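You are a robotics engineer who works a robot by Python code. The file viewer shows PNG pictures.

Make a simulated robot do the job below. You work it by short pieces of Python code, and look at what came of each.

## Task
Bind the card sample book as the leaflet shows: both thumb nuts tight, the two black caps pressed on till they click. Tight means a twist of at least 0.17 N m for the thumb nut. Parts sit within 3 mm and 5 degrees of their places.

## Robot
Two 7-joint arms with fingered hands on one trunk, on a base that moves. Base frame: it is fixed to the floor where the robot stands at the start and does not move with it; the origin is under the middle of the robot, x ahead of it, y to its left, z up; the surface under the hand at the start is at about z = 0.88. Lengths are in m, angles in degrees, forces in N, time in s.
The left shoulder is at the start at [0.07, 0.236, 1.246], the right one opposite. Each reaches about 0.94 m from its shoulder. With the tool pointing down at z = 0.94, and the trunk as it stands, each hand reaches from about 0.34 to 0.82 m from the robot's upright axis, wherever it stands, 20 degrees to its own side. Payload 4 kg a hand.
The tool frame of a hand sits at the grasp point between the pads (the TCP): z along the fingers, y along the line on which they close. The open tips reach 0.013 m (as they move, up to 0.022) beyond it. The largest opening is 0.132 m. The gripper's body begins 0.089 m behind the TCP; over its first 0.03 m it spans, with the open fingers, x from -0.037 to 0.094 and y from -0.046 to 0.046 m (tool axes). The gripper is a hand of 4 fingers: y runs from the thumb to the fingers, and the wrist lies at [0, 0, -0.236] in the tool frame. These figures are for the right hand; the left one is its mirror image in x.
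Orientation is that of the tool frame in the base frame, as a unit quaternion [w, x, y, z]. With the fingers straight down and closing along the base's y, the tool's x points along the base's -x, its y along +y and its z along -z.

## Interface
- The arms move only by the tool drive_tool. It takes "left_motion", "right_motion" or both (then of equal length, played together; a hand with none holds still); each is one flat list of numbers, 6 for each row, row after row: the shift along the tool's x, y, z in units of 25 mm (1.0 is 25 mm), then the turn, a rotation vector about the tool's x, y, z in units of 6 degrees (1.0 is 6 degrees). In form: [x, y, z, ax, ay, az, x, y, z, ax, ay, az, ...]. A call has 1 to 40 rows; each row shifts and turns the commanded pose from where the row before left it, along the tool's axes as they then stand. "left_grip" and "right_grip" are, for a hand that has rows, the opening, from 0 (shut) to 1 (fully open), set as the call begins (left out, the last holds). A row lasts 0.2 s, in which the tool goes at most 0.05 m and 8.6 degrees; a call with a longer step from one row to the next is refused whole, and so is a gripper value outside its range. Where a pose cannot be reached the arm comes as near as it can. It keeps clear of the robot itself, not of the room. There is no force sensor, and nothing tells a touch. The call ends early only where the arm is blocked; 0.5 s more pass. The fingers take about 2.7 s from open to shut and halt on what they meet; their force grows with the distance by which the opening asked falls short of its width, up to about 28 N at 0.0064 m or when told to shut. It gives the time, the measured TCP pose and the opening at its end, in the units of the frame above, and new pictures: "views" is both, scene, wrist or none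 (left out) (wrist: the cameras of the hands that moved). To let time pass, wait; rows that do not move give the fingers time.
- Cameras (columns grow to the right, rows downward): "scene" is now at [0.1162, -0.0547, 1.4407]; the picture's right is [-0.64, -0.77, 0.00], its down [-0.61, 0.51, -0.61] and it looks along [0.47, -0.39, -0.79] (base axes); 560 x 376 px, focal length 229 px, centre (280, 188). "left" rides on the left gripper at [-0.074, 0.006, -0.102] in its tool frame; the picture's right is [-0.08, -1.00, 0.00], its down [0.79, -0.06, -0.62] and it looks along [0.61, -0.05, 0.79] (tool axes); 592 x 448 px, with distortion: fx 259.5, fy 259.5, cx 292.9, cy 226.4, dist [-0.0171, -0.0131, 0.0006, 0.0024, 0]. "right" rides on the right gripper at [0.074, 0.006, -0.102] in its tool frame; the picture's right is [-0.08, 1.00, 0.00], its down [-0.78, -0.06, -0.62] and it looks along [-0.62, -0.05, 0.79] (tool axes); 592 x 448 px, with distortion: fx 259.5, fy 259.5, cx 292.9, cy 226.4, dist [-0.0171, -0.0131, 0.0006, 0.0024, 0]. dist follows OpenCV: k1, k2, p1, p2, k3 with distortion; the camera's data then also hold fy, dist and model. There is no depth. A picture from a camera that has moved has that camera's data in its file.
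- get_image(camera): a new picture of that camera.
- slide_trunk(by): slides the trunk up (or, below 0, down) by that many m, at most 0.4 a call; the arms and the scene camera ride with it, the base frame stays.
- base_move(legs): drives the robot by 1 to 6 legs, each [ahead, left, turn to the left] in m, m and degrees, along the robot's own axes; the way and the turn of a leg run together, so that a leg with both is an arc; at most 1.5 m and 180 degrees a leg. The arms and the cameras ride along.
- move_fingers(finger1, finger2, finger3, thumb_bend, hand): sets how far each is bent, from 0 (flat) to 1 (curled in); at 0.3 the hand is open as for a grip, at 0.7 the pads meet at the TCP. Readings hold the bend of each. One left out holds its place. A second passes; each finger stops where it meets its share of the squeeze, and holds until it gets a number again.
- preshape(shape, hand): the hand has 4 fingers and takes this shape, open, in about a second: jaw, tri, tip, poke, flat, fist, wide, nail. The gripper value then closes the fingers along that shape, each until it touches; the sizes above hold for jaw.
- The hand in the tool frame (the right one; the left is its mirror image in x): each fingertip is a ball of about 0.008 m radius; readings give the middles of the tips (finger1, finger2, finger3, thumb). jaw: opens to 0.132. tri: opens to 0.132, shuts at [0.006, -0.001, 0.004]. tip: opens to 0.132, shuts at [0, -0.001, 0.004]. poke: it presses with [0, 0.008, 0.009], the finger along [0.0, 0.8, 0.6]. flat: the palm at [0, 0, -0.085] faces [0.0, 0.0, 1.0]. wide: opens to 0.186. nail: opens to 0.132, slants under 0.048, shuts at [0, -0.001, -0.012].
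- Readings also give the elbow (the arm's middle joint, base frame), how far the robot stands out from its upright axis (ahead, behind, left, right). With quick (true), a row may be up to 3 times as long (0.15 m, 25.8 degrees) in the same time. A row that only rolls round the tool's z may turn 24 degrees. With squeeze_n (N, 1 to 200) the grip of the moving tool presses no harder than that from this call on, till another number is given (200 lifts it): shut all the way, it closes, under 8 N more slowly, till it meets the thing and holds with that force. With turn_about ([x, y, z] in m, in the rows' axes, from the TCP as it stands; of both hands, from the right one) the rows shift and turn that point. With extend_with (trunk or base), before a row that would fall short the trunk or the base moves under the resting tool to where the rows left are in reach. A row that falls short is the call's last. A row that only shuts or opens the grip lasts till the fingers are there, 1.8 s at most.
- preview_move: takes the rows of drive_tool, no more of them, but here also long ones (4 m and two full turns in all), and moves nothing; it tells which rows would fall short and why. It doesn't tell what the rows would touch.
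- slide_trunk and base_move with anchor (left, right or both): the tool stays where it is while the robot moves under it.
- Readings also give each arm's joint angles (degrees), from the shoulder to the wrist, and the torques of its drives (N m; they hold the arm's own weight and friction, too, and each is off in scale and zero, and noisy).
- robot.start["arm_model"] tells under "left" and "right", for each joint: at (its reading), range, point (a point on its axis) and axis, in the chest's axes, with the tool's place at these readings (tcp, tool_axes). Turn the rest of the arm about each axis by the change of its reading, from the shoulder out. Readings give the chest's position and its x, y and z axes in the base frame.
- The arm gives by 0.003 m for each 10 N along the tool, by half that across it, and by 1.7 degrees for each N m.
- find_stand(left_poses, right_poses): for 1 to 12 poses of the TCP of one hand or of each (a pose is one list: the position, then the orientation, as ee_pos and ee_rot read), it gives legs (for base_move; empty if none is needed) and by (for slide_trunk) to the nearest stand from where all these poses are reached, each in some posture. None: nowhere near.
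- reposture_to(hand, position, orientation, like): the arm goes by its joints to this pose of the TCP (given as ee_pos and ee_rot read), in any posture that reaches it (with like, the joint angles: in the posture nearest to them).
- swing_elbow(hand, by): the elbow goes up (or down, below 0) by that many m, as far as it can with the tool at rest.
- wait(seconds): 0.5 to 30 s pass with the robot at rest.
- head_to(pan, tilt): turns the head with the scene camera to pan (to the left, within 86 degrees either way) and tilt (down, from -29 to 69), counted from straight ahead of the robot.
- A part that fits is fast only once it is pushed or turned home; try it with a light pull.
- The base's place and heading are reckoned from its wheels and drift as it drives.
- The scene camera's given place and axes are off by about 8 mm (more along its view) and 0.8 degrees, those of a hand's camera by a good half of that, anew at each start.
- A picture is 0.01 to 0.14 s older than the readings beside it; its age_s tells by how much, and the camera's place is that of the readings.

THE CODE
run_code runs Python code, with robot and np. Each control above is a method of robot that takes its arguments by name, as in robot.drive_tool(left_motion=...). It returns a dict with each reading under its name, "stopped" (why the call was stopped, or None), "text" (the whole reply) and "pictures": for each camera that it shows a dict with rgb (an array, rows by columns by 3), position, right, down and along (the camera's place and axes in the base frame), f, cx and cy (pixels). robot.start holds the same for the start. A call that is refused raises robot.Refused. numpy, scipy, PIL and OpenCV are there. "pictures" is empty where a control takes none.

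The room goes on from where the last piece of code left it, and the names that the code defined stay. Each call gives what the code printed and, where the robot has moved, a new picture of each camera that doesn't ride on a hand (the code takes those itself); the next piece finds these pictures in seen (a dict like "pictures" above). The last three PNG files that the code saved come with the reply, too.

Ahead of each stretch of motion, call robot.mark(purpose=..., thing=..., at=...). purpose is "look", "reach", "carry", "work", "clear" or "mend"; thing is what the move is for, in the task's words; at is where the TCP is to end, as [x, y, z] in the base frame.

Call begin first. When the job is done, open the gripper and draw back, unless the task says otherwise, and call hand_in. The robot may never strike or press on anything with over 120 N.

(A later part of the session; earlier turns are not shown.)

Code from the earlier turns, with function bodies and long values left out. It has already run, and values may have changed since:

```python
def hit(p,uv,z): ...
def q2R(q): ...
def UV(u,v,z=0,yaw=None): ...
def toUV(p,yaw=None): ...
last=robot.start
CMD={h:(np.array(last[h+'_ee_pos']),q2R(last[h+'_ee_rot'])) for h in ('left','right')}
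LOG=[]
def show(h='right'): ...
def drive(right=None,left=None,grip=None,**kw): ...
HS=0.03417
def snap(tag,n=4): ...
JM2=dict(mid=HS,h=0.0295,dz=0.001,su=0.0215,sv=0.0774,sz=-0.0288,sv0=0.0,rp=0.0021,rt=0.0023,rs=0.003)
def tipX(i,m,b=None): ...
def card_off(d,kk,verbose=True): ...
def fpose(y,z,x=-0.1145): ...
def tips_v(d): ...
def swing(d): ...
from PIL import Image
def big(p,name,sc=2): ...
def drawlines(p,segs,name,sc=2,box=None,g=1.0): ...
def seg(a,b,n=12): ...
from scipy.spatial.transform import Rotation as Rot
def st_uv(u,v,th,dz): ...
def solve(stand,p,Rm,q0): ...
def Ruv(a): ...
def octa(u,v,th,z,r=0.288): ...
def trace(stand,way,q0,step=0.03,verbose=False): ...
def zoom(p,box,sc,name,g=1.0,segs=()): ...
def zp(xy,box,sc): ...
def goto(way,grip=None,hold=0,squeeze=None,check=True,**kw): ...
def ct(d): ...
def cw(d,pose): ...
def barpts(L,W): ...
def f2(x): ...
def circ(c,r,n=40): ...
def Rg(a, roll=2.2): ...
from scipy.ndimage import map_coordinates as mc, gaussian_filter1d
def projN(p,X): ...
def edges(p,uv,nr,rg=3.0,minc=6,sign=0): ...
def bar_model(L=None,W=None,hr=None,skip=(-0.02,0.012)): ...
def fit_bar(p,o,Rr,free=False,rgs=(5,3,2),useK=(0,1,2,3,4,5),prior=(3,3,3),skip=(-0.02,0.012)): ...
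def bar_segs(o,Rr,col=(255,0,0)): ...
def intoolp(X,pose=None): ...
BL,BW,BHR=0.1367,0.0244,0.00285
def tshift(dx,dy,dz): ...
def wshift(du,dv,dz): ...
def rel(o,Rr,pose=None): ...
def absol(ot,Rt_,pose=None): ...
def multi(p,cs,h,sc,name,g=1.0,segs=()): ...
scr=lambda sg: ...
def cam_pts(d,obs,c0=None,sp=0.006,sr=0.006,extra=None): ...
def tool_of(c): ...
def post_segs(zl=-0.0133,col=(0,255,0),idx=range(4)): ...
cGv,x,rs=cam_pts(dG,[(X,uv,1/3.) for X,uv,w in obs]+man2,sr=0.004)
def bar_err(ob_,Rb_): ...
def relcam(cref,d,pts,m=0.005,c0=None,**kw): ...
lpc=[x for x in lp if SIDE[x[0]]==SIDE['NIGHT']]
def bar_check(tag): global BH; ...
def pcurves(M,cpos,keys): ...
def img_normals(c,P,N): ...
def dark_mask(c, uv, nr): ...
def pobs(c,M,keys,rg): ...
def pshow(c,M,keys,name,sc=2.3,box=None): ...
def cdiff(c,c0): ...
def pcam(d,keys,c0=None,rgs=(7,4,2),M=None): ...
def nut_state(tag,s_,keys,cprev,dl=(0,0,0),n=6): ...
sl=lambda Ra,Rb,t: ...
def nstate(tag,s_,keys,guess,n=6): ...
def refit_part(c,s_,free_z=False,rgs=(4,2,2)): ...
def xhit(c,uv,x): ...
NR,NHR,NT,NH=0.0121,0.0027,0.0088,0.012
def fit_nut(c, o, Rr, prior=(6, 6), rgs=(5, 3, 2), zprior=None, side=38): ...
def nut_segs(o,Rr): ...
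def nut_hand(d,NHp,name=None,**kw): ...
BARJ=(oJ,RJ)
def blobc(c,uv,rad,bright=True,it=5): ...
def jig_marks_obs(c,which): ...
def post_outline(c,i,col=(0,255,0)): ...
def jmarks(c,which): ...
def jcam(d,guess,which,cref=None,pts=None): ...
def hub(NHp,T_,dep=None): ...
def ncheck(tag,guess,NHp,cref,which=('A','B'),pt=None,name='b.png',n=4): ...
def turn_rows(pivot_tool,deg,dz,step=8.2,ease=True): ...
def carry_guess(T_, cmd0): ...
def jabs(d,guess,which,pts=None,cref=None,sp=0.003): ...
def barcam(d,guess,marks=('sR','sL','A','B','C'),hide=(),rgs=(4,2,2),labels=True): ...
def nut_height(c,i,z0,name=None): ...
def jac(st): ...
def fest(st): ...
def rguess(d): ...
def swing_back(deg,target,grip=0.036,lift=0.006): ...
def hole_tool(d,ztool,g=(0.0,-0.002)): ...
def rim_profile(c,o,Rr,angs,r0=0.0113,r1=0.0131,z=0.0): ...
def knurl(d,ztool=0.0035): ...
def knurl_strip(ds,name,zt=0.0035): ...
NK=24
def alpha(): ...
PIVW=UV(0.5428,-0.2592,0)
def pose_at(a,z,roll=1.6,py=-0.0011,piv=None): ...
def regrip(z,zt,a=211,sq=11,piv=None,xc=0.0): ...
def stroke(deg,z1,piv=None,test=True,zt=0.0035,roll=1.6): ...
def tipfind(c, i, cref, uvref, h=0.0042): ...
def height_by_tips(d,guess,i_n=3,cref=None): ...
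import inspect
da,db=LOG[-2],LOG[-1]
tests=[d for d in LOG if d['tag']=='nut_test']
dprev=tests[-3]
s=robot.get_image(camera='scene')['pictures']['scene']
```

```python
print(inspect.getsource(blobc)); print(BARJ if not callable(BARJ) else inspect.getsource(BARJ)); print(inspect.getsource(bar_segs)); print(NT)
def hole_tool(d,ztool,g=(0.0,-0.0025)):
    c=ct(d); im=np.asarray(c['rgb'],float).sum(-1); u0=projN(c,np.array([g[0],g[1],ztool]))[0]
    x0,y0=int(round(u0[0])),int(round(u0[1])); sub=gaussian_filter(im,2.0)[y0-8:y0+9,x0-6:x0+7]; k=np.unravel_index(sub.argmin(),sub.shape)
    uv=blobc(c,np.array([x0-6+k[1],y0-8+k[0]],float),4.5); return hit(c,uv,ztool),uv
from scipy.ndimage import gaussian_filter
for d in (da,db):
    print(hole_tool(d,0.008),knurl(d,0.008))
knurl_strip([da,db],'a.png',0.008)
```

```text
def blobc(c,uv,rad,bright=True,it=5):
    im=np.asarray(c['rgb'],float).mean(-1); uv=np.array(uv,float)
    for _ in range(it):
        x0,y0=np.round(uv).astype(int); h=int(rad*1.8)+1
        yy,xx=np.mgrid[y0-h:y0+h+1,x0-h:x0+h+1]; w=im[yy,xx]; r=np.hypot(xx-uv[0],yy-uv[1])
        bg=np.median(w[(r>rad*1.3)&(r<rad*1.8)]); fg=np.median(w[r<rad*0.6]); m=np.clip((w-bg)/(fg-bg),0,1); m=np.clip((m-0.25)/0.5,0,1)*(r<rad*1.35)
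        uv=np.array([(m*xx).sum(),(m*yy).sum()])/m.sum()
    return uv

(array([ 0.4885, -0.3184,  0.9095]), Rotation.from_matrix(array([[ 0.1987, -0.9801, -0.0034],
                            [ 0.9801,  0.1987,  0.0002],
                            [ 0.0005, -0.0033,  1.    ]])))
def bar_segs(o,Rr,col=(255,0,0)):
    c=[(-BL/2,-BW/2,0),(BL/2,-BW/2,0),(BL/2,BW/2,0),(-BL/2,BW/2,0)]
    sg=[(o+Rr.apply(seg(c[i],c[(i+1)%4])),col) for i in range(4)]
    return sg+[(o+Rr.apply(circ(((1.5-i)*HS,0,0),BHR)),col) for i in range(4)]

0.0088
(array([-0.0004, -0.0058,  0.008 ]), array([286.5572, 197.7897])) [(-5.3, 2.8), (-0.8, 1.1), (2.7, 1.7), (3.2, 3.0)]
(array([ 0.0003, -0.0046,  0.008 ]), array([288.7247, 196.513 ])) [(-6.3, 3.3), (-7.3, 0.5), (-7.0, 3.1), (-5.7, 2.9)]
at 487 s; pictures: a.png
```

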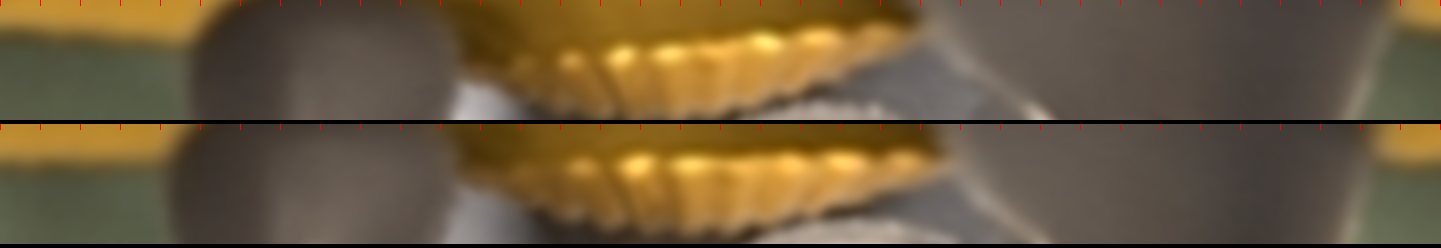

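```python
print(BL,BW,HS,BHR)
def knurl_at(d,uv,ztool):
    c=ct(d); o=hit(c,np.array(uv,float),ztool); Rr=Rot.from_euler('x',180,degrees=True); out_=[]
    for lo,hi,z,r0,r1 in [(-50,50,0,0.0113,0.0127),(-45,45,-NT,0.0115,0.0131),(-45,45,-0.004,0.0120,0.0122)]:
        a=np.radians(np.arange(lo,hi,0.5)); v=rim_profile(c,o,Rr,a,r0,r1,z); v=v-gaussian_filter1d(v,14,mode='nearest'); w=np.hanning(len(a))
        F=(w*v*np.exp(-1j*NK*a)).sum()/w.sum(); out_.append((round(float(np.degrees(-np.angle(F))/NK),1),round(float(abs(F)),1)))
    return out_
for d in (da,db): print(knurl_at(d,(290.0,195.7),0.008))
ims=[]
for d in (da,db):
    zoom(d['p'],(260,160,320,220),12,'t.png',1.4); ims.append(np.array(Image.open('t.png').convert('RGB')))
Image.fromarray(np.hstack(ims)).save('a.png')
def hole_tool(d,ztool,g=(0.0,-0.0025)):
    c=ct(d); uv=blobc(c,projN(c,np.array([g[0],g[1],ztool]))[0],4.5); return hit(c,uv,ztool),uv
# nails in earlier open picture
do=[d for d in LOG if d['tag']=='nut_open'][-1]
print(do['st']['right_fingertips'])
```

```text
0.1367 0.0244 0.03417 0.00285
[(-5.0, 4.5), (-4.9, 2.6), (-2.7, 2.1)]
[(-4.0, 5.3), (-4.4, 3.0), (-2.7, 2.8)]
[[0.0232, 0.0992, -0.0083], [0.0002, 0.0252, 0.0047], [-0.0229, 0.1015, -0.0122], [-0.0003, -0.026, 0.0037]]
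at 487 s; pictures: t.png, a.png
```

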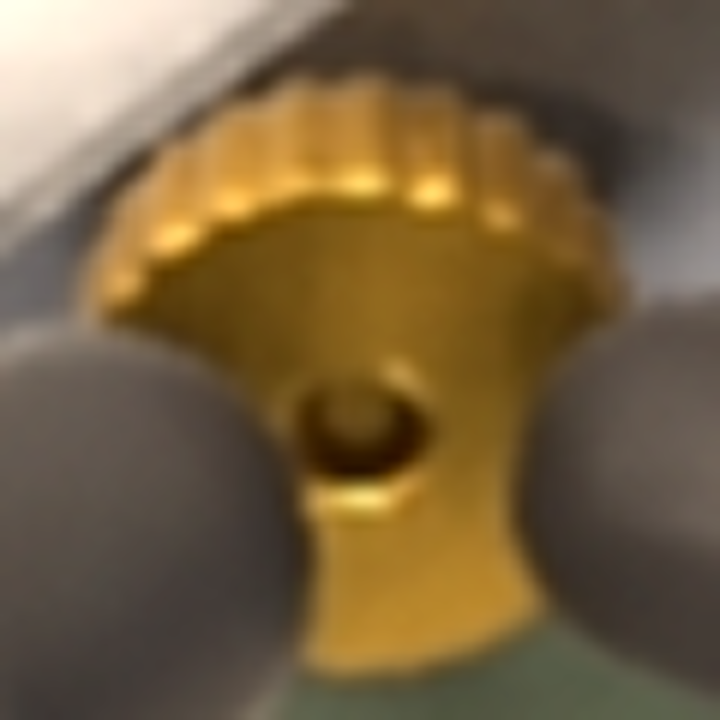

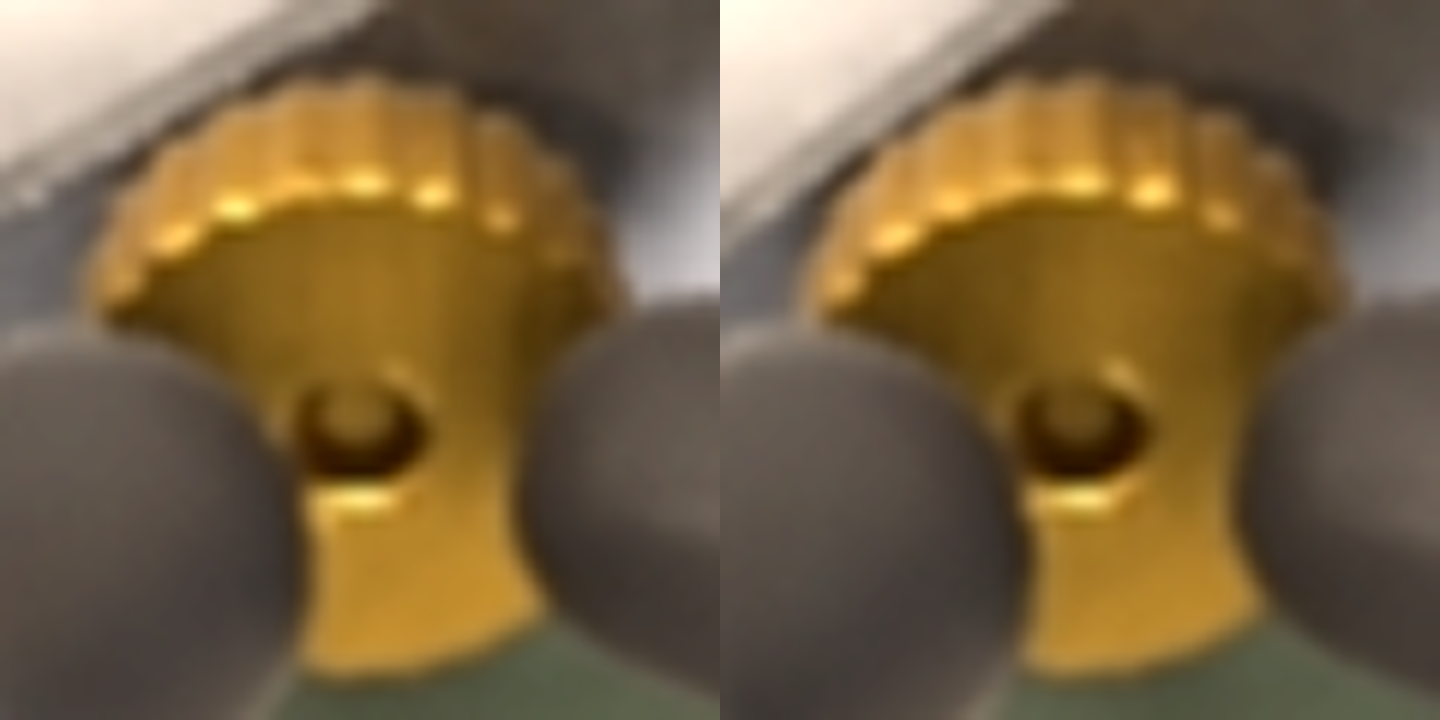

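```python
for r_ in (0,1.6,4):
    Rr=Rg(90,r_); print(r_,[round(Rr.apply(v)[2]*1000,2) for v in ([0,0.017,0.0053],[0,-0.019,0.0032],[0,0.08,0.003])])
swing_back(155,pose_at(122,0.9300,roll=3.5),grip=0.033,lift=0.0085)
d=snap('nut_open',5); big(d['p'],'a.png',2); zoom(d['p'],(200,100,400,240),6,'b.png',1.4); print(last['right_fingertips'],last['right_joint torques'])
```

```text
0 [np.float64(-5.3), np.float64(-3.2), np.float64(-3.0)]
1.6 [np.float64(-4.82), np.float64(-3.73), np.float64(-0.77)]
4 [np.float64(-4.1), np.float64(-4.52), np.float64(2.59)]
t 490.2 right uvz [ 0.5411 -0.2601  0.9321] err mm [-1.  -0.4  2.1] deg [-0.19  0.14 -0.11] w 0.0339 j [85.3, 5.2, -127.9, 118.4, -56.8, -17.9, 6.4]
[[0.0234, 0.1024, -0.0124], [-0.0003, 0.0258, 0.0047], [-0.0237, 0.1031, -0.0117], [-0.0005, -0.0256, 0.0039]] [16.58, -2.2, 6.66, 3.99, -0.04, 0.12, 0.1]
at 490 s; pictures: scene, a.png, b.png
```

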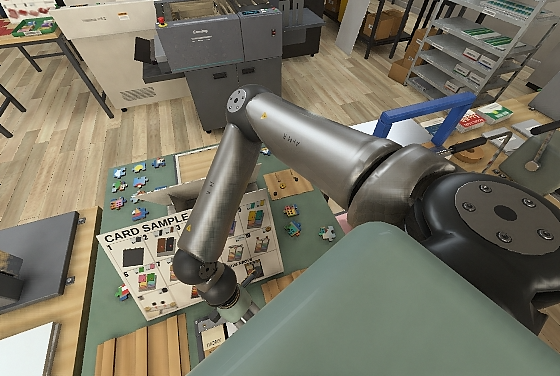

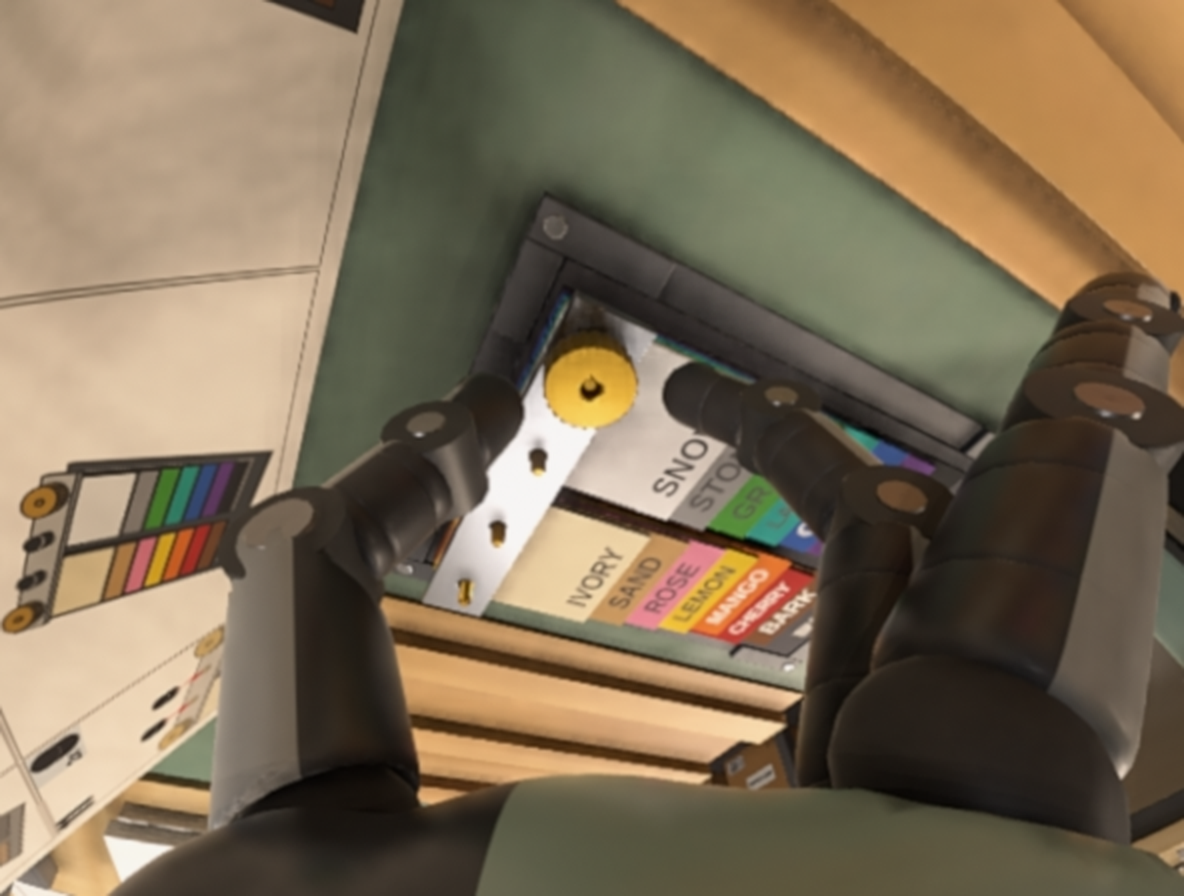

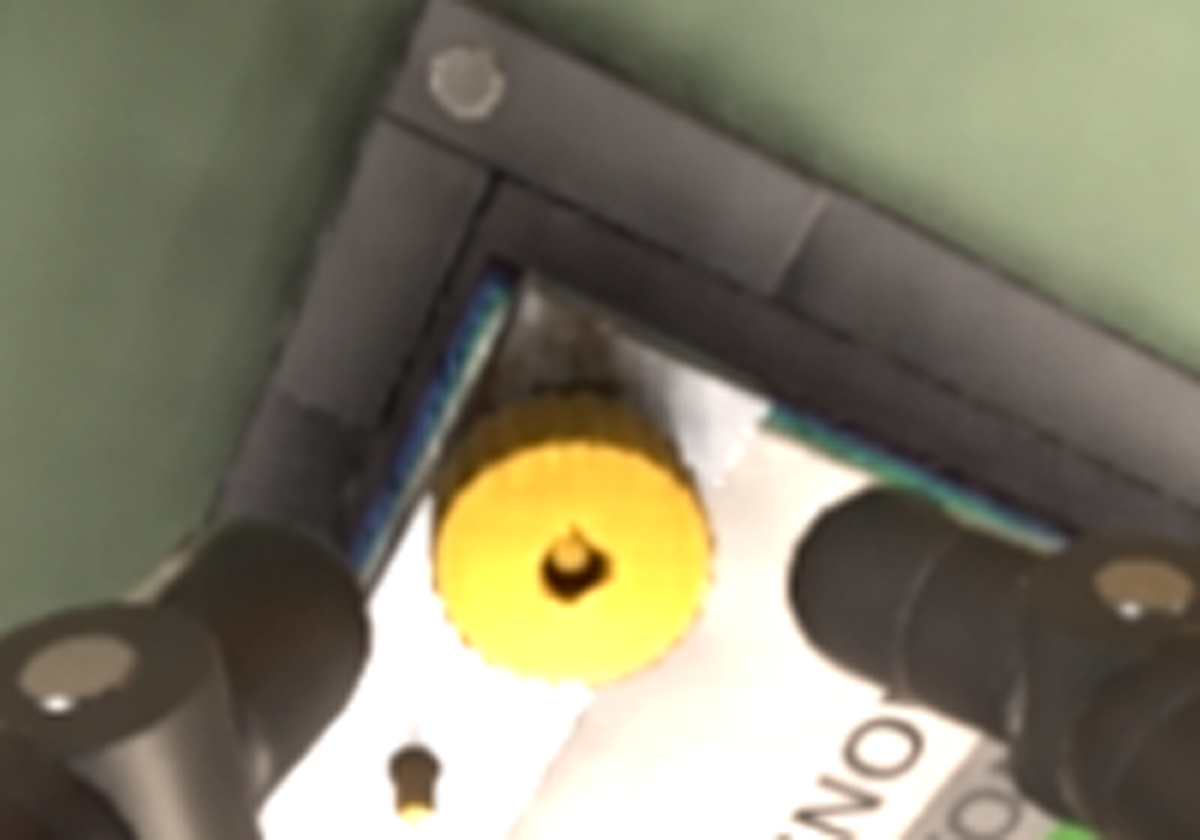

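```python
d=LOG[-1]; c=jabs(d,rguess(d),('sR','A','B'),lpc,cGv)
sg=bar_segs(*BARJ)+sum([post_outline(c,i) for i in range(3)],[])+[(circ(tipX(3,JM2)+[0,0,0.002],0.012),(0,255,0))]
zoom(c,(195,135,345,320),6,'a.png',1.0,sg)
zoom(c,(205,215,295,315),10,'b.png',0.9)
```

```text
jabs 3 5 [0.1 1.2 0.  1.6 2.9 6.6] [[-0.1, 0.2], [-2.5, -0.6], [0.4, 0.0]] 2.53
at 490 s; pictures: a.png, b.png
```

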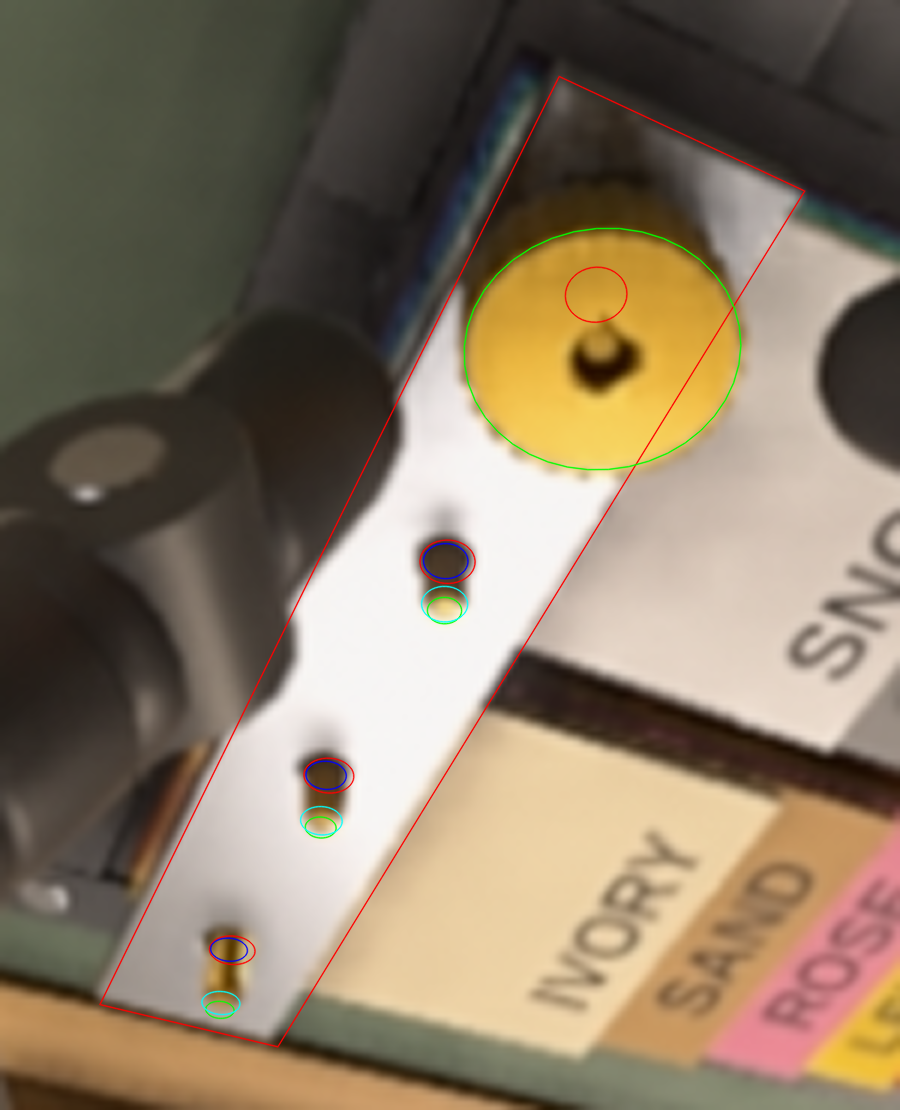

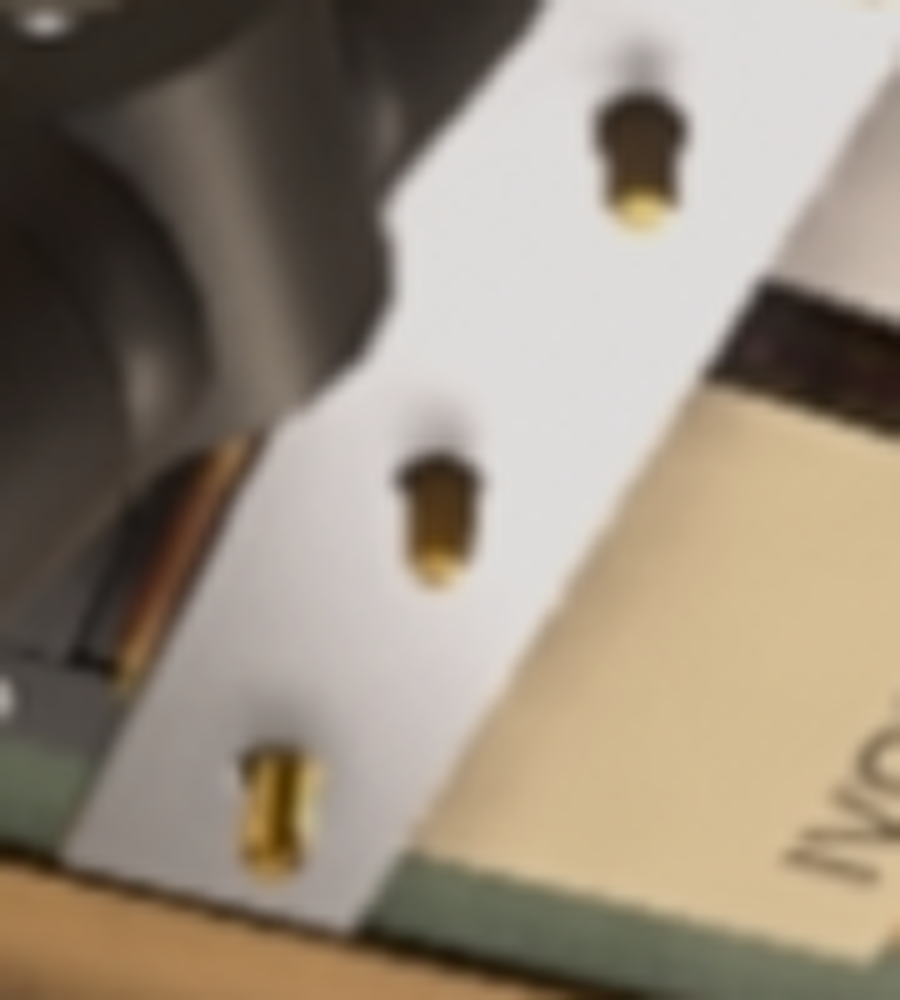

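```python
def regrip(z,zt,a=211,sq=11,piv=None,xc=0.0,roll=1.6):
    tg=pose_at(a,z,roll=roll,piv=piv); p0,Rc=CMD['right']; tg=(tg[0]+tg[1].apply([xc,0,0]),tg[1])
    drive([(p0+(tg[0]-p0)*b,sl(Rc,tg[1],b)) for b in (0.5,1)])
    drive([CMD['right']],None,0.0,squeeze_n=sq); show()
    d=snap('nut_grip',4)
    try: print(hole_tool(d,zt))
    except Exception as e: print('no hole')
    print(last['right_joint torques'],fest(last),last['right_fingertips']); return d
d=regrip(0.9226,0.001,a=118,sq=18,roll=3.5)
zoom(d['p'],(200,130,400,260),6,'c.png',1.0)
```

```text
t 492.4 right uvz [ 0.543  -0.2596  0.924 ] err mm [1.  0.  1.4] deg [-0.34  0.24  0.11] w 0.0208 j [84.0, 5.6, -128.0, 117.3, -56.6, -18.5, 8.7]
(array([-0.0004, -0.0009,  0.001 ]), array([296.0669, 204.6888]))
[16.92, -2.38, 7.05, 4.79, -0.01, 0.38, 0.14] [-0.4738 -0.423   0.6081] [[0.0233, 0.0929, -0.0037], [0.0001, 0.0168, 0.005], [-0.024, 0.0927, -0.0045], [-0.0002, -0.019, 0.0027]]
at 492 s; pictures: scene, c.png
```

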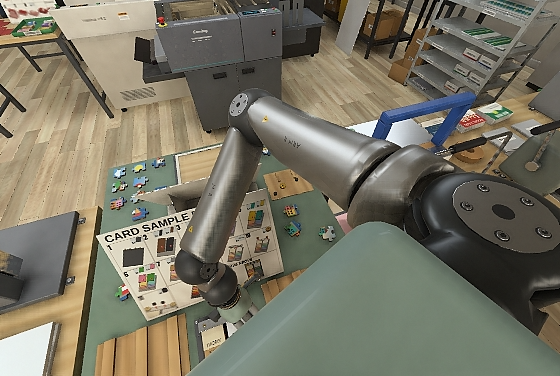

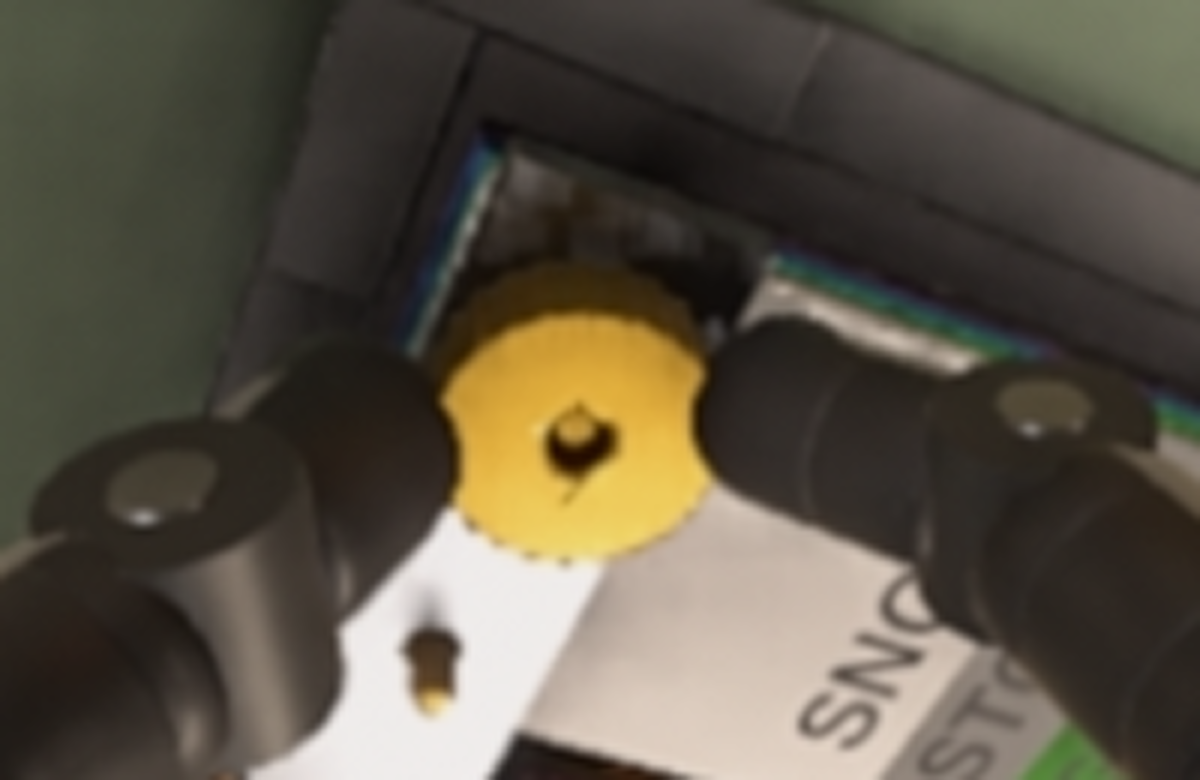

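```python
d=stroke(54,0.9226,zt=0.001,roll=3.5); print(last['right_fingertips'])
```

```text
t 494.2 right uvz [ 0.539  -0.2614  0.9248] err mm [-3.  -2.5  2.2] deg [-0.35  0.13  0.34] w 0.0205 j [78.8, 11.3, -123.5, 118.4, -59.8, -23.9, 51.4]
[17.67, -2.63, 9.67, 4.15, 1.34, -0.73, 0.24] [ 0.5  5.6 -0.2]
[17.98, -2.09, 9.38, 3.36, 0.83, -0.7, 0.25] [ 1.7  4.4 -0.1] 64
[(2.6, 0.6), (4.1, 0.1), (2.5, 0.5), (-0.7, 0.2)] [292.9 200.7]
[(-2.1, 2.2), (4.0, 0.7), (3.9, 0.3), (1.0, 0.9)] [287.2 207.1]
[[0.0229, 0.079, 0.0039], [0.0001, 0.0168, 0.005], [-0.023, 0.082, 0.0022], [0.0001, -0.0176, 0.0029]]
at 495 s; pictures: scene, a.png, b.png
```

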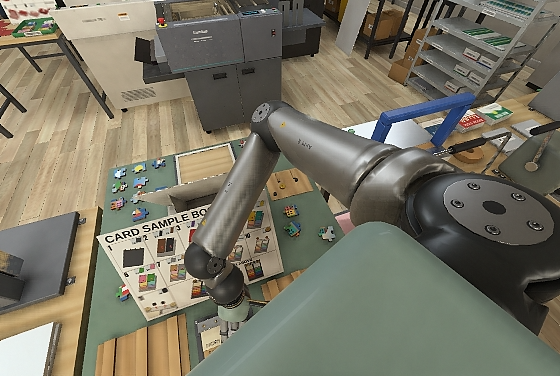

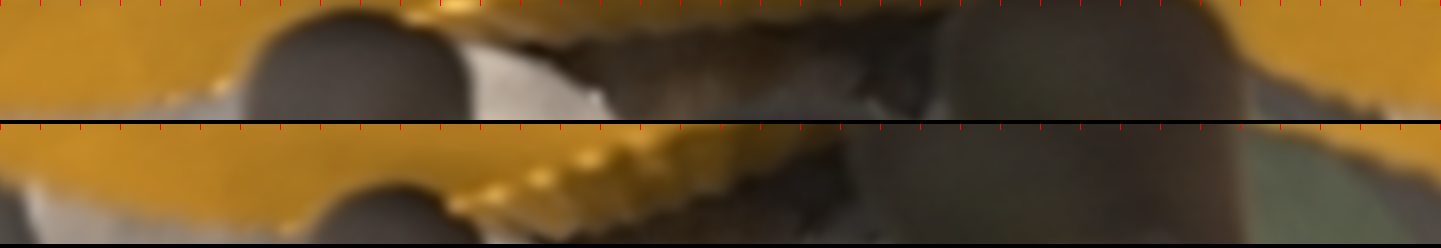

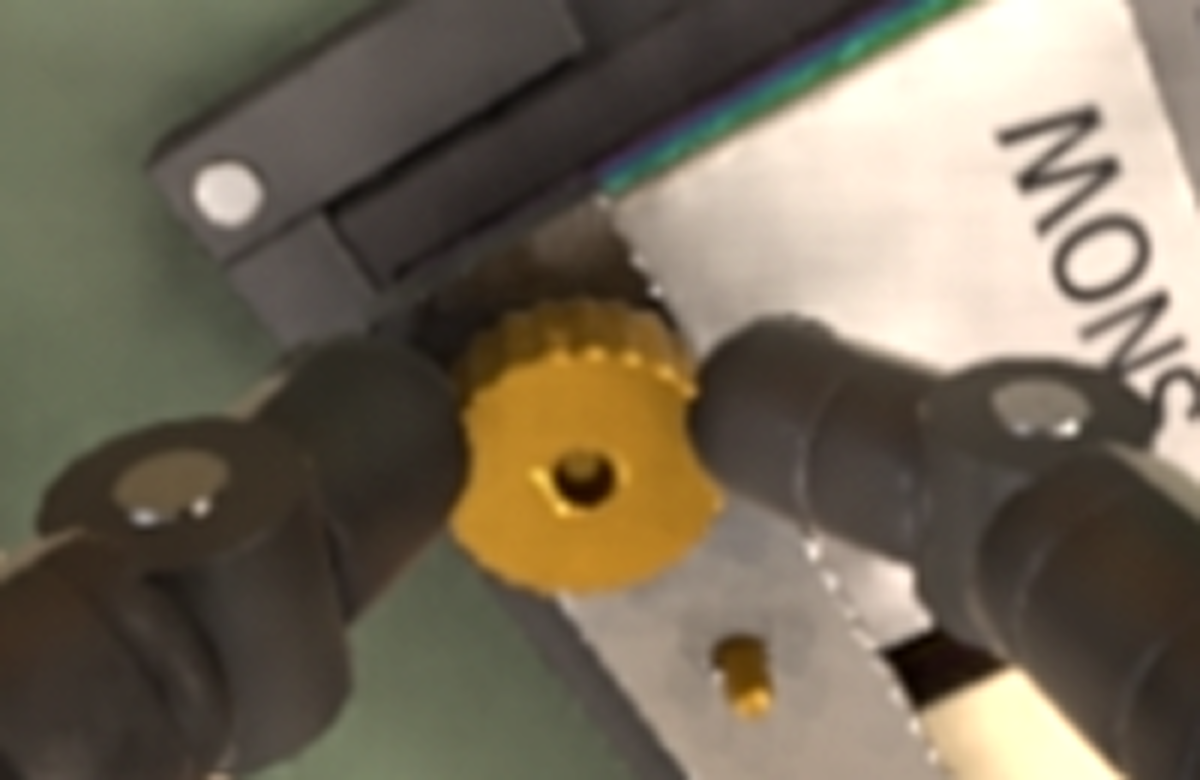

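```python
def hole_px(d,box=(280,186,312,220)):
    im=np.asarray(d['p']['rgb'],float); gold=(im[...,0]>im[...,2]*1.8)&(im[...,0]>90)
    from scipy.ndimage import binary_fill_holes,binary_closing,label as lab
    x0,y0,x1,y1=box; sub=gold[y0-10:y1+10,x0-10:x1+10]; h=binary_fill_holes(sub)&~sub; L,n=lab(h)
    k=np.argmax([(L==i+1).sum() for i in range(n)])+1; yy,xx=np.nonzero(L==k); uv=np.array([xx.mean()+x0-10,yy.mean()+y0-10])
    return uv
def pair(ds,name='a.png',box=(265,168,330,233),sc=11,g=1.4):
    ims=[]
    for d in ds:
        zoom(d['p'],box,sc,name,g); ims.append(np.array(Image.open(name).convert('RGB')))
    Image.fromarray(np.hstack(ims)).save(name)
da,db=LOG[-2],LOG[-1]
for d in (LOG[-3],da,db):
    uv=hole_px(d); print(uv.round(1),hit(ct(d),uv,0.0025).round(4),knurl_at(d,uv,0.0025))
pair([da,db])
```

```text
[296.4 204.8] [-0.0015 -0.0008  0.0025] [(3.4, 0.1), (-3.5, 0.3), (4.9, 0.1)]
[296.8 210.1] [-0.0046 -0.0008  0.0025] [(6.9, 3.6), (-4.9, 0.9), (6.6, 1.7)]
[297.1 209.9] [-0.0045 -0.0007  0.0025] [(-7.5, 4.3), (-3.9, 1.2), (7.1, 2.0)]
at 495 s; pictures: a.png
```

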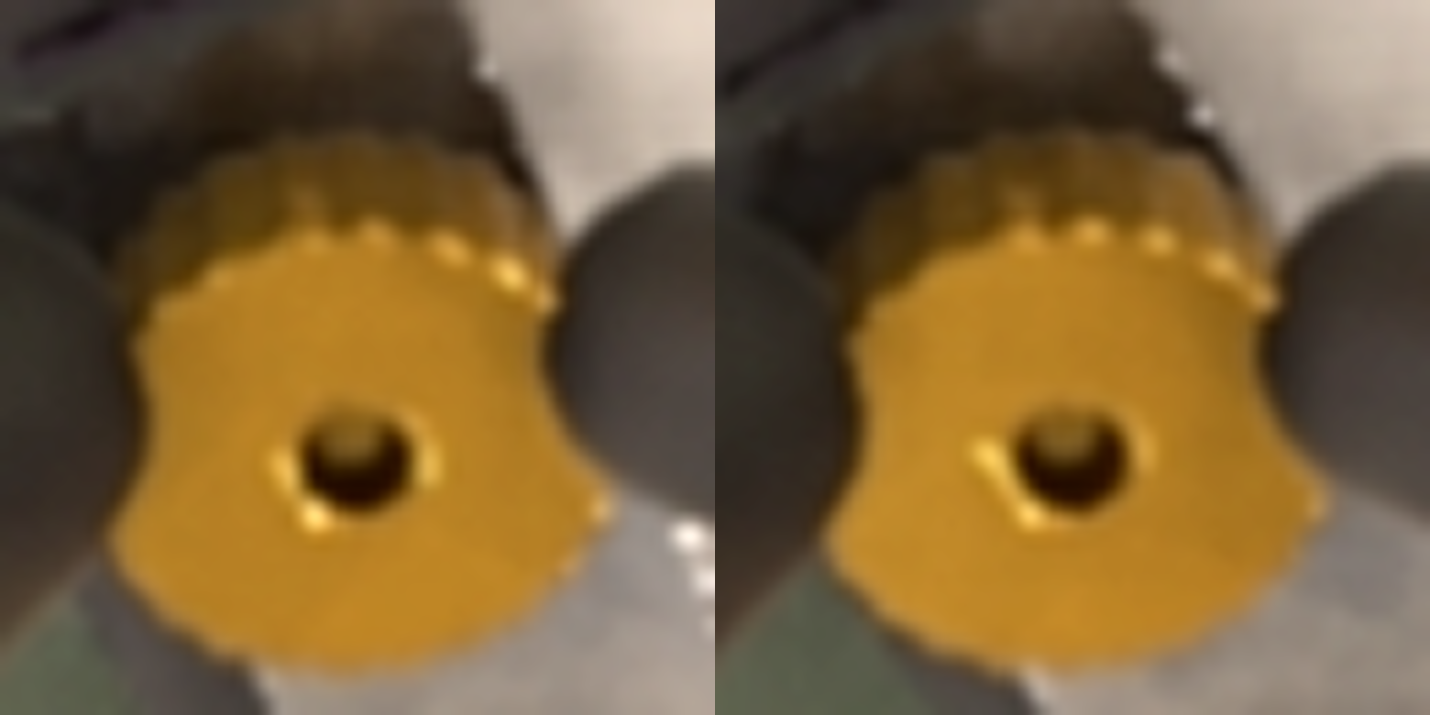

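```python
for d in [x for x in LOG if x['tag'] in('nut_grip','nut_turn','nut_test','nut_open')][-12:]:
    st=d['st']; p_=np.array(st['right_ee_pos']); R_=q2R(st['right_ee_rot']); zt=p_[2]-0.0012-0.9207
    try:
        uv=hole_px(d); t=hit(ct(d),uv,zt); y=R_.apply([0,1,0]); yu=toUV(y); a=np.degrees(np.arctan2(-yu[0],yu[1]))
        print(d['tag'],round(a),(t*1000).round(1),toUV(p_+R_.apply(t)).round(4),st['right_joint torques'][6])
    except Exception as e: print(d['tag'],'x')
print(toUV(PIVW))
```

```text
nut_turn -26 [-0.9 -1.7  4.5] [ 0.5425 -0.2587  0.9219] 0.09
nut_test -33 [-0.7 -1.7  4.4] [ 0.5422 -0.2586  0.9219] 0.15
nut_open -149 [ 0.4 -3.8 10.3] [ 0.5406 -0.2572  0.9218] 0.14
nut_grip -149 [ 1.2 -3.8  3.1] [ 0.541  -0.2576  0.9218] 0.11
nut_turn 93 [ 0.6 -2.6  2.6] [ 0.5428 -0.2583  0.9218] 0.09
nut_test 86 [ 0.3 -2.7  3.7] [ 0.5411 -0.2584  0.9218] 0.14
nut_turn x
nut_test x
nut_open 122 [-0.7 -1.1 10.2] [ 0.5411 -0.2593  0.9219] 0.1
nut_grip 118 [-1.2 -0.8  2.1] [ 0.543  -0.2582  0.9218] 0.14
nut_turn 71 [-4.9 -0.8  2.9] [ 0.5412 -0.257   0.9218] 0.24
nut_test 64 [-4.9 -0.7  3.1] [ 0.5413 -0.2571  0.9218] 0.25
[ 0.5428 -0.2592  0.    ]
at 495 s; pictures: none, as the robot has not moved
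```

```python
PIV3=UV(0.5425,-0.2570,0)
def short_back(a,z,piv,roll=3.5,grip=0.031,lift=0.002):
    p0,Rc=CMD['right']; tg=pose_at(a,z,roll=roll,piv=piv); a0=alpha(); n=int(np.ceil(abs(a-a0)/8.0))
    ps=[(p0,Rc),(p0+[0,0,lift*0.5],Rc)]
    for k in range(1,n+1):
        t=k/n; q=pose_at(a0+(a-a0)*t,z+lift*min(1,(1-t)*3),roll=roll,piv=piv); ps.append(q)
    drive(ps,None,grip/0.132); show()
def nutpos(d):
    st=d['st']; p_=np.array(st['right_ee_pos']); R_=q2R(st['right_ee_rot']); zt=p_[2]-0.0012-0.9207
    uv=hole_px(d); t=hit(ct(d),uv,zt); return uv,t,zt
short_back(118,0.9222,PIV3)
d=snap('nut_open',4); print(nutpos(d),last['right_joint torques'],fest(last)); zoom(d['p'],(200,130,400,260),6,'c.png',1.0)
```

```text
t 497.8 right uvz [ 0.5419 -0.257   0.9243] err mm [0.1 0.4 2.1] deg [-0.33 -0.01  0.27] w 0.0313 j [83.5, 4.9, -128.2, 116.4, -56.5, -18.7, 8.6]
(array([296.1333, 202.4889]), array([-0.    , -0.0008,  0.0024]), np.float64(0.0024000000000000687)) [17.25, -1.98, 7.07, 4.08, -0.11, 0.28, 0.14] [ 0.2806 -0.2748  0.131 ]
at 498 s; pictures: scene, c.png
```

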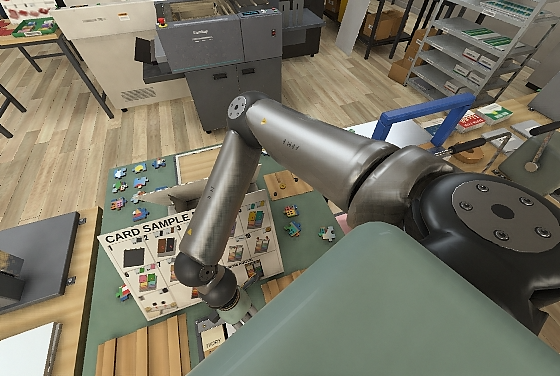

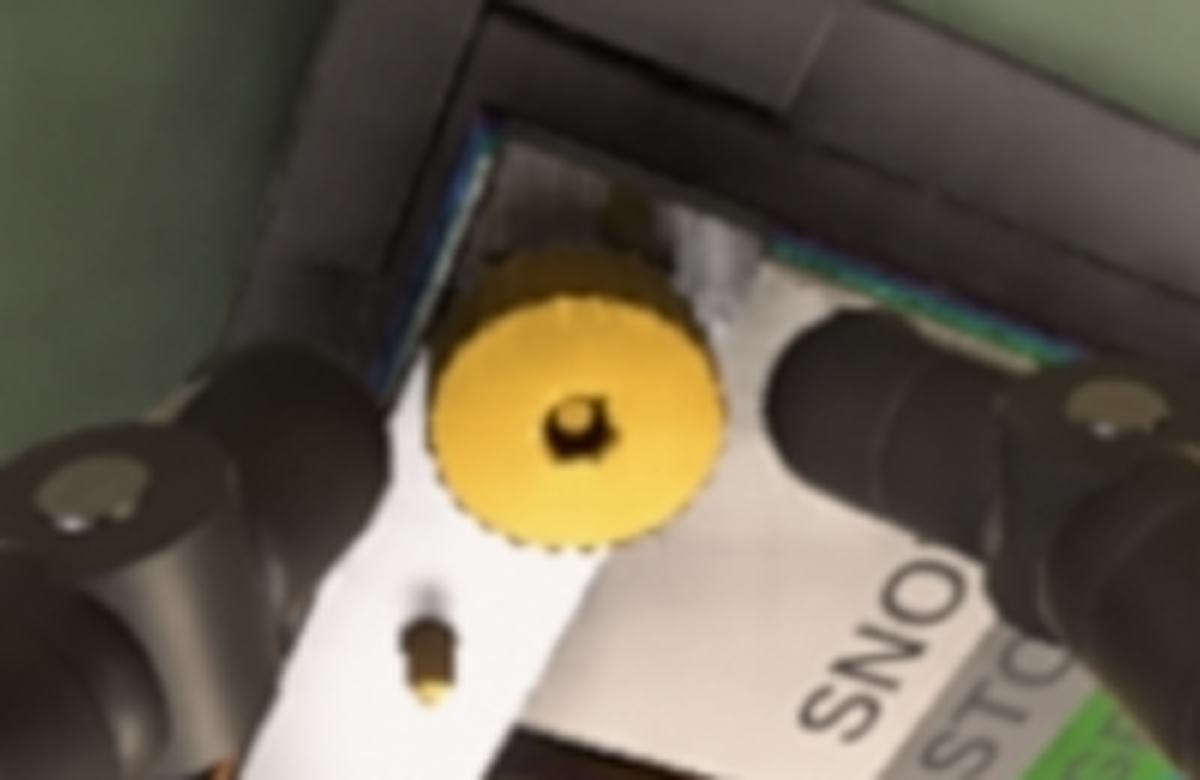

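```python
def tighten(a1,z,piv,roll=3.5):
    a0=alpha(); dd=a0-a1-7; n=int(np.ceil(dd/7.0))+1; w=np.ones(n); w[0]=w[-1]=0.5; ts=np.cumsum(w)/w.sum()
    drive([pose_at(a0-dd*t,z,roll=roll,piv=piv) for t in ts]); show(); print(last['right_joint torques'],fest(last).round(1)); da=snap('nut_turn',5)
    drive([pose_at(a1,z,roll=roll,piv=piv)]); show(); print(last['right_joint torques'],fest(last).round(1)); db=snap('nut_test',5)
    for d in (da,db):
        try: uv,t,zt=nutpos(d); print(uv.round(1),(t*1000).round(1),knurl_at(d,uv,zt))
        except Exception as e: print('no hole')
    pair([da,db]); zoom(db['p'],(200,130,400,260),6,'b.png',1.2)
drive([CMD['right']],None,0.0,squeeze_n=18); show(); d=snap('nut_grip',4); print(nutpos(d),last['right_joint torques'])
tighten(76,0.9222,PIV3)
```

```text
t 499.3 right uvz [ 0.5418 -0.2578  0.9242] err mm [ 0.1 -0.4  2. ] deg [-0.44  0.03  0.11] w 0.0211 j [83.5, 5.0, -128.2, 116.5, -56.5, -18.8, 8.8]
(array([295.7609, 203.587 ]), array([-0.0006, -0.001 ,  0.0023]), np.float64(0.0023000000000000798)) [17.67, -2.08, 7.2, 4.13, -0.08, 0.03, 0.1]
t 500.9 right uvz [ 0.541  -0.2578  0.9239] err mm [-0.6 -1.   1.7] deg [-0.41  0.09  0.37] w 0.0206 j [80.2, 9.2, -124.4, 117.5, -59.3, -21.8, 40.8]
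[16.28, -3.05, 8.34, 4.48, 0.71, 0.14, 0.33] [-1.1  2.2 -0.4]
t 501.4 right uvz [ 0.5412 -0.2579  0.9236] err mm [-0.4 -1.1  1.4] deg [-0.37  0.08  0.34] w 0.0207 j [79.4, 10.2, -123.6, 117.7, -59.7, -22.8, 46.9]
[16.72, -2.63, 7.77, 4.1, 0.37, 0.05, 0.31] [-0.2  1.5 -1.1]
[295.2 202. ] [ 0.5 -1.3  2. ] [(6.8, 2.8), (-4.9, 0.8), (6.2, 0.9)]
[295.1 201.4] [ 1.  -1.2  1.7] [(7.0, 3.3), (-3.2, 1.1), (7.0, 1.1)]
at 501 s; pictures: scene, a.png, b.png
```

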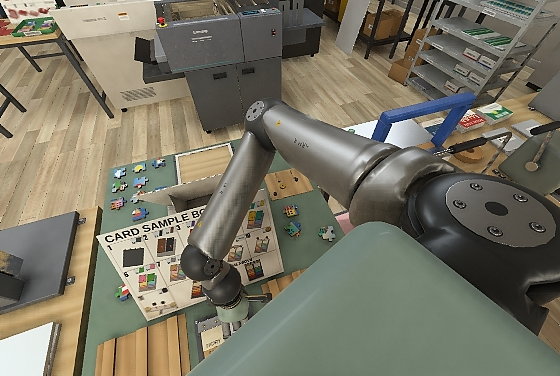

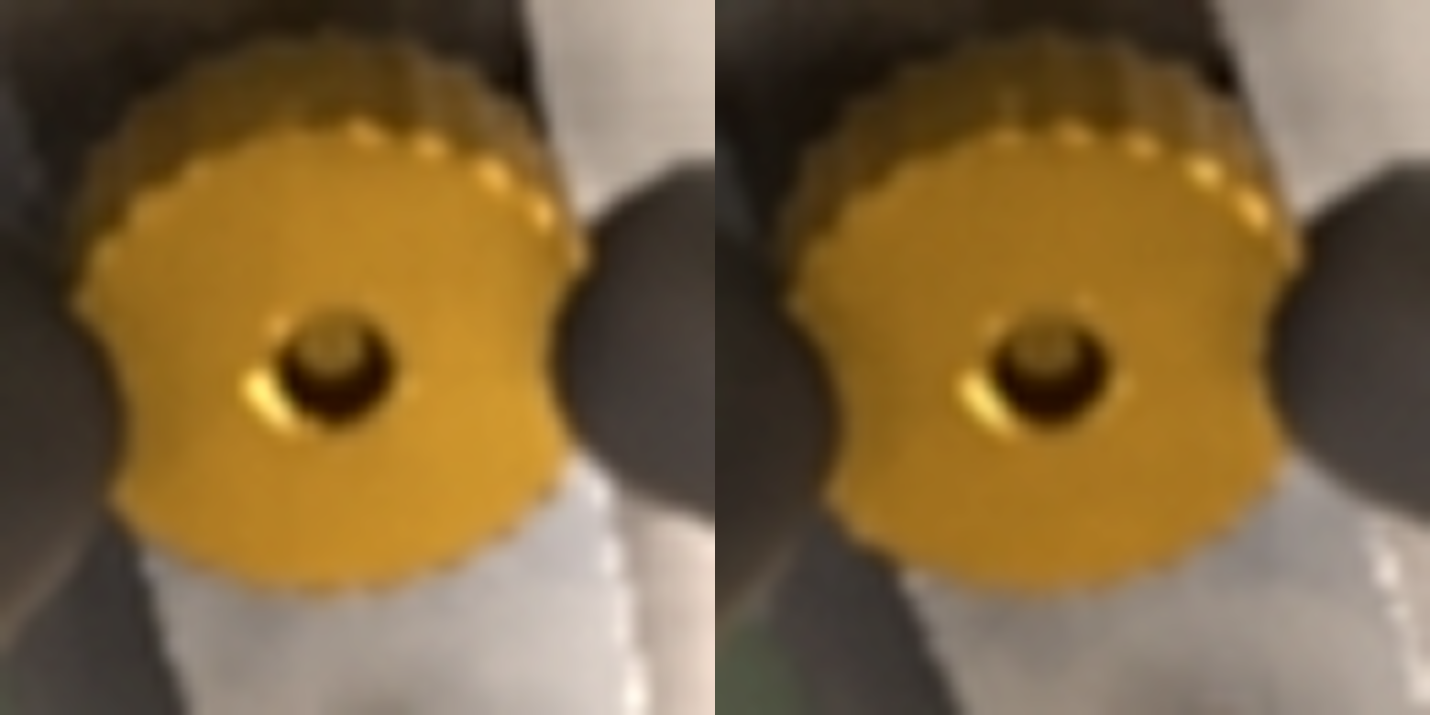

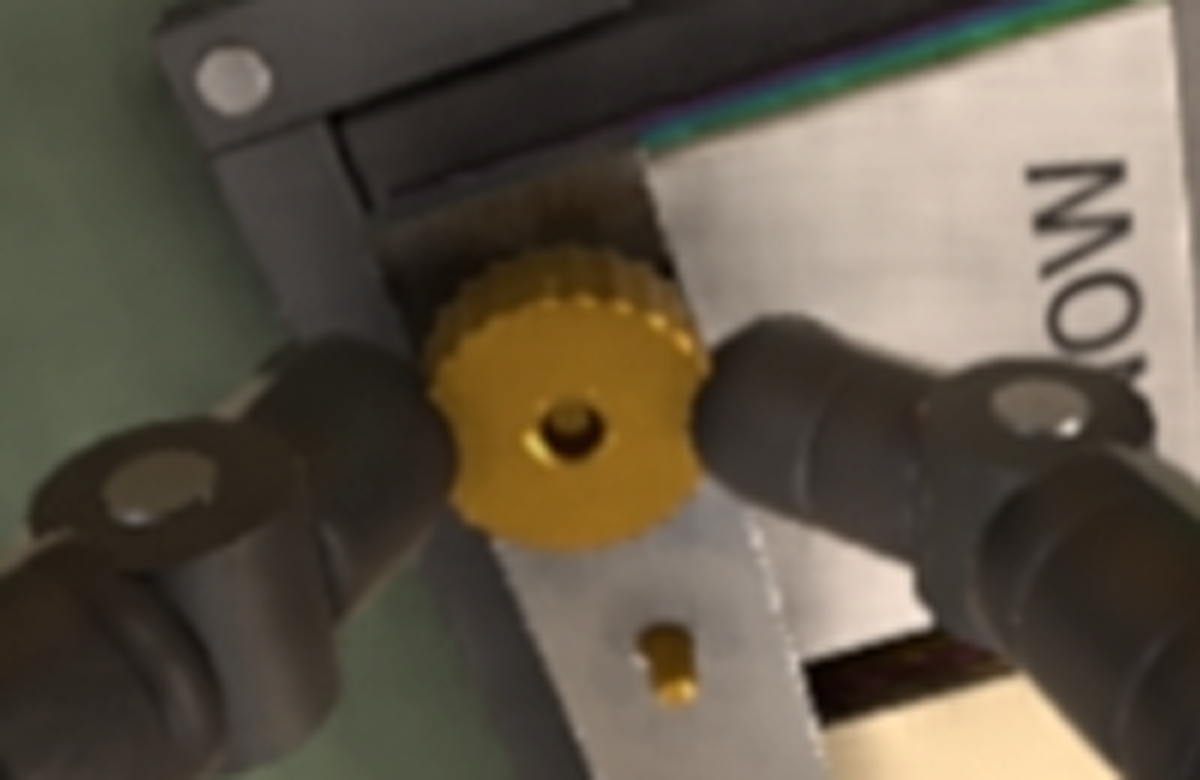

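```python
drive([pose_at(a_,0.9222,roll=3.5,piv=PIV3) for a_ in (72,67,63)]); show(); print(last['right_joint torques'],fest(last).round(1)); dc=snap('nut_test',5)
uv,t,zt=nutpos(dc); print(uv.round(1),(t*1000).round(1),knurl_at(dc,uv,zt)); pair([LOG[-2],dc])
r=robot.get_image(camera='right'); print([k for k in r if k!='pictures'])
idle=[d['st']['right_joint torques'][6] for d in LOG if d['tag'] in('nut_turn','nut_test')]; print(idle)
```

```text
t 502.4 right uvz [ 0.5408 -0.2546  0.9238] err mm [-1.   2.   1.6] deg [-0.33  0.15  0.24] w 0.0198 j [77.9, 11.6, -121.9, 118.0, -61.0, -24.3, 58.9]
[14.79, -1.68, 5.89, 6.31, -0.19, 1.06, 0.18] [-2.8 -2.7 -0.1]
[294.  195.3] [ 4.4 -1.5  1.9] [(5.5, 3.9), (-7.2, 1.5), (5.2, 2.2)]
['stopped', 'text', 'taken']
[0.15, 0.16, 0.09, 0.15, 0.09, 0.09, 0.12, 0.14, 0.14, 0.09, 0.09, 0.15, 0.09, 0.14, 0.19, 0.21, 0.24, 0.25, 0.33, 0.31, 0.18]
at 502 s; pictures: scene, a.png
```

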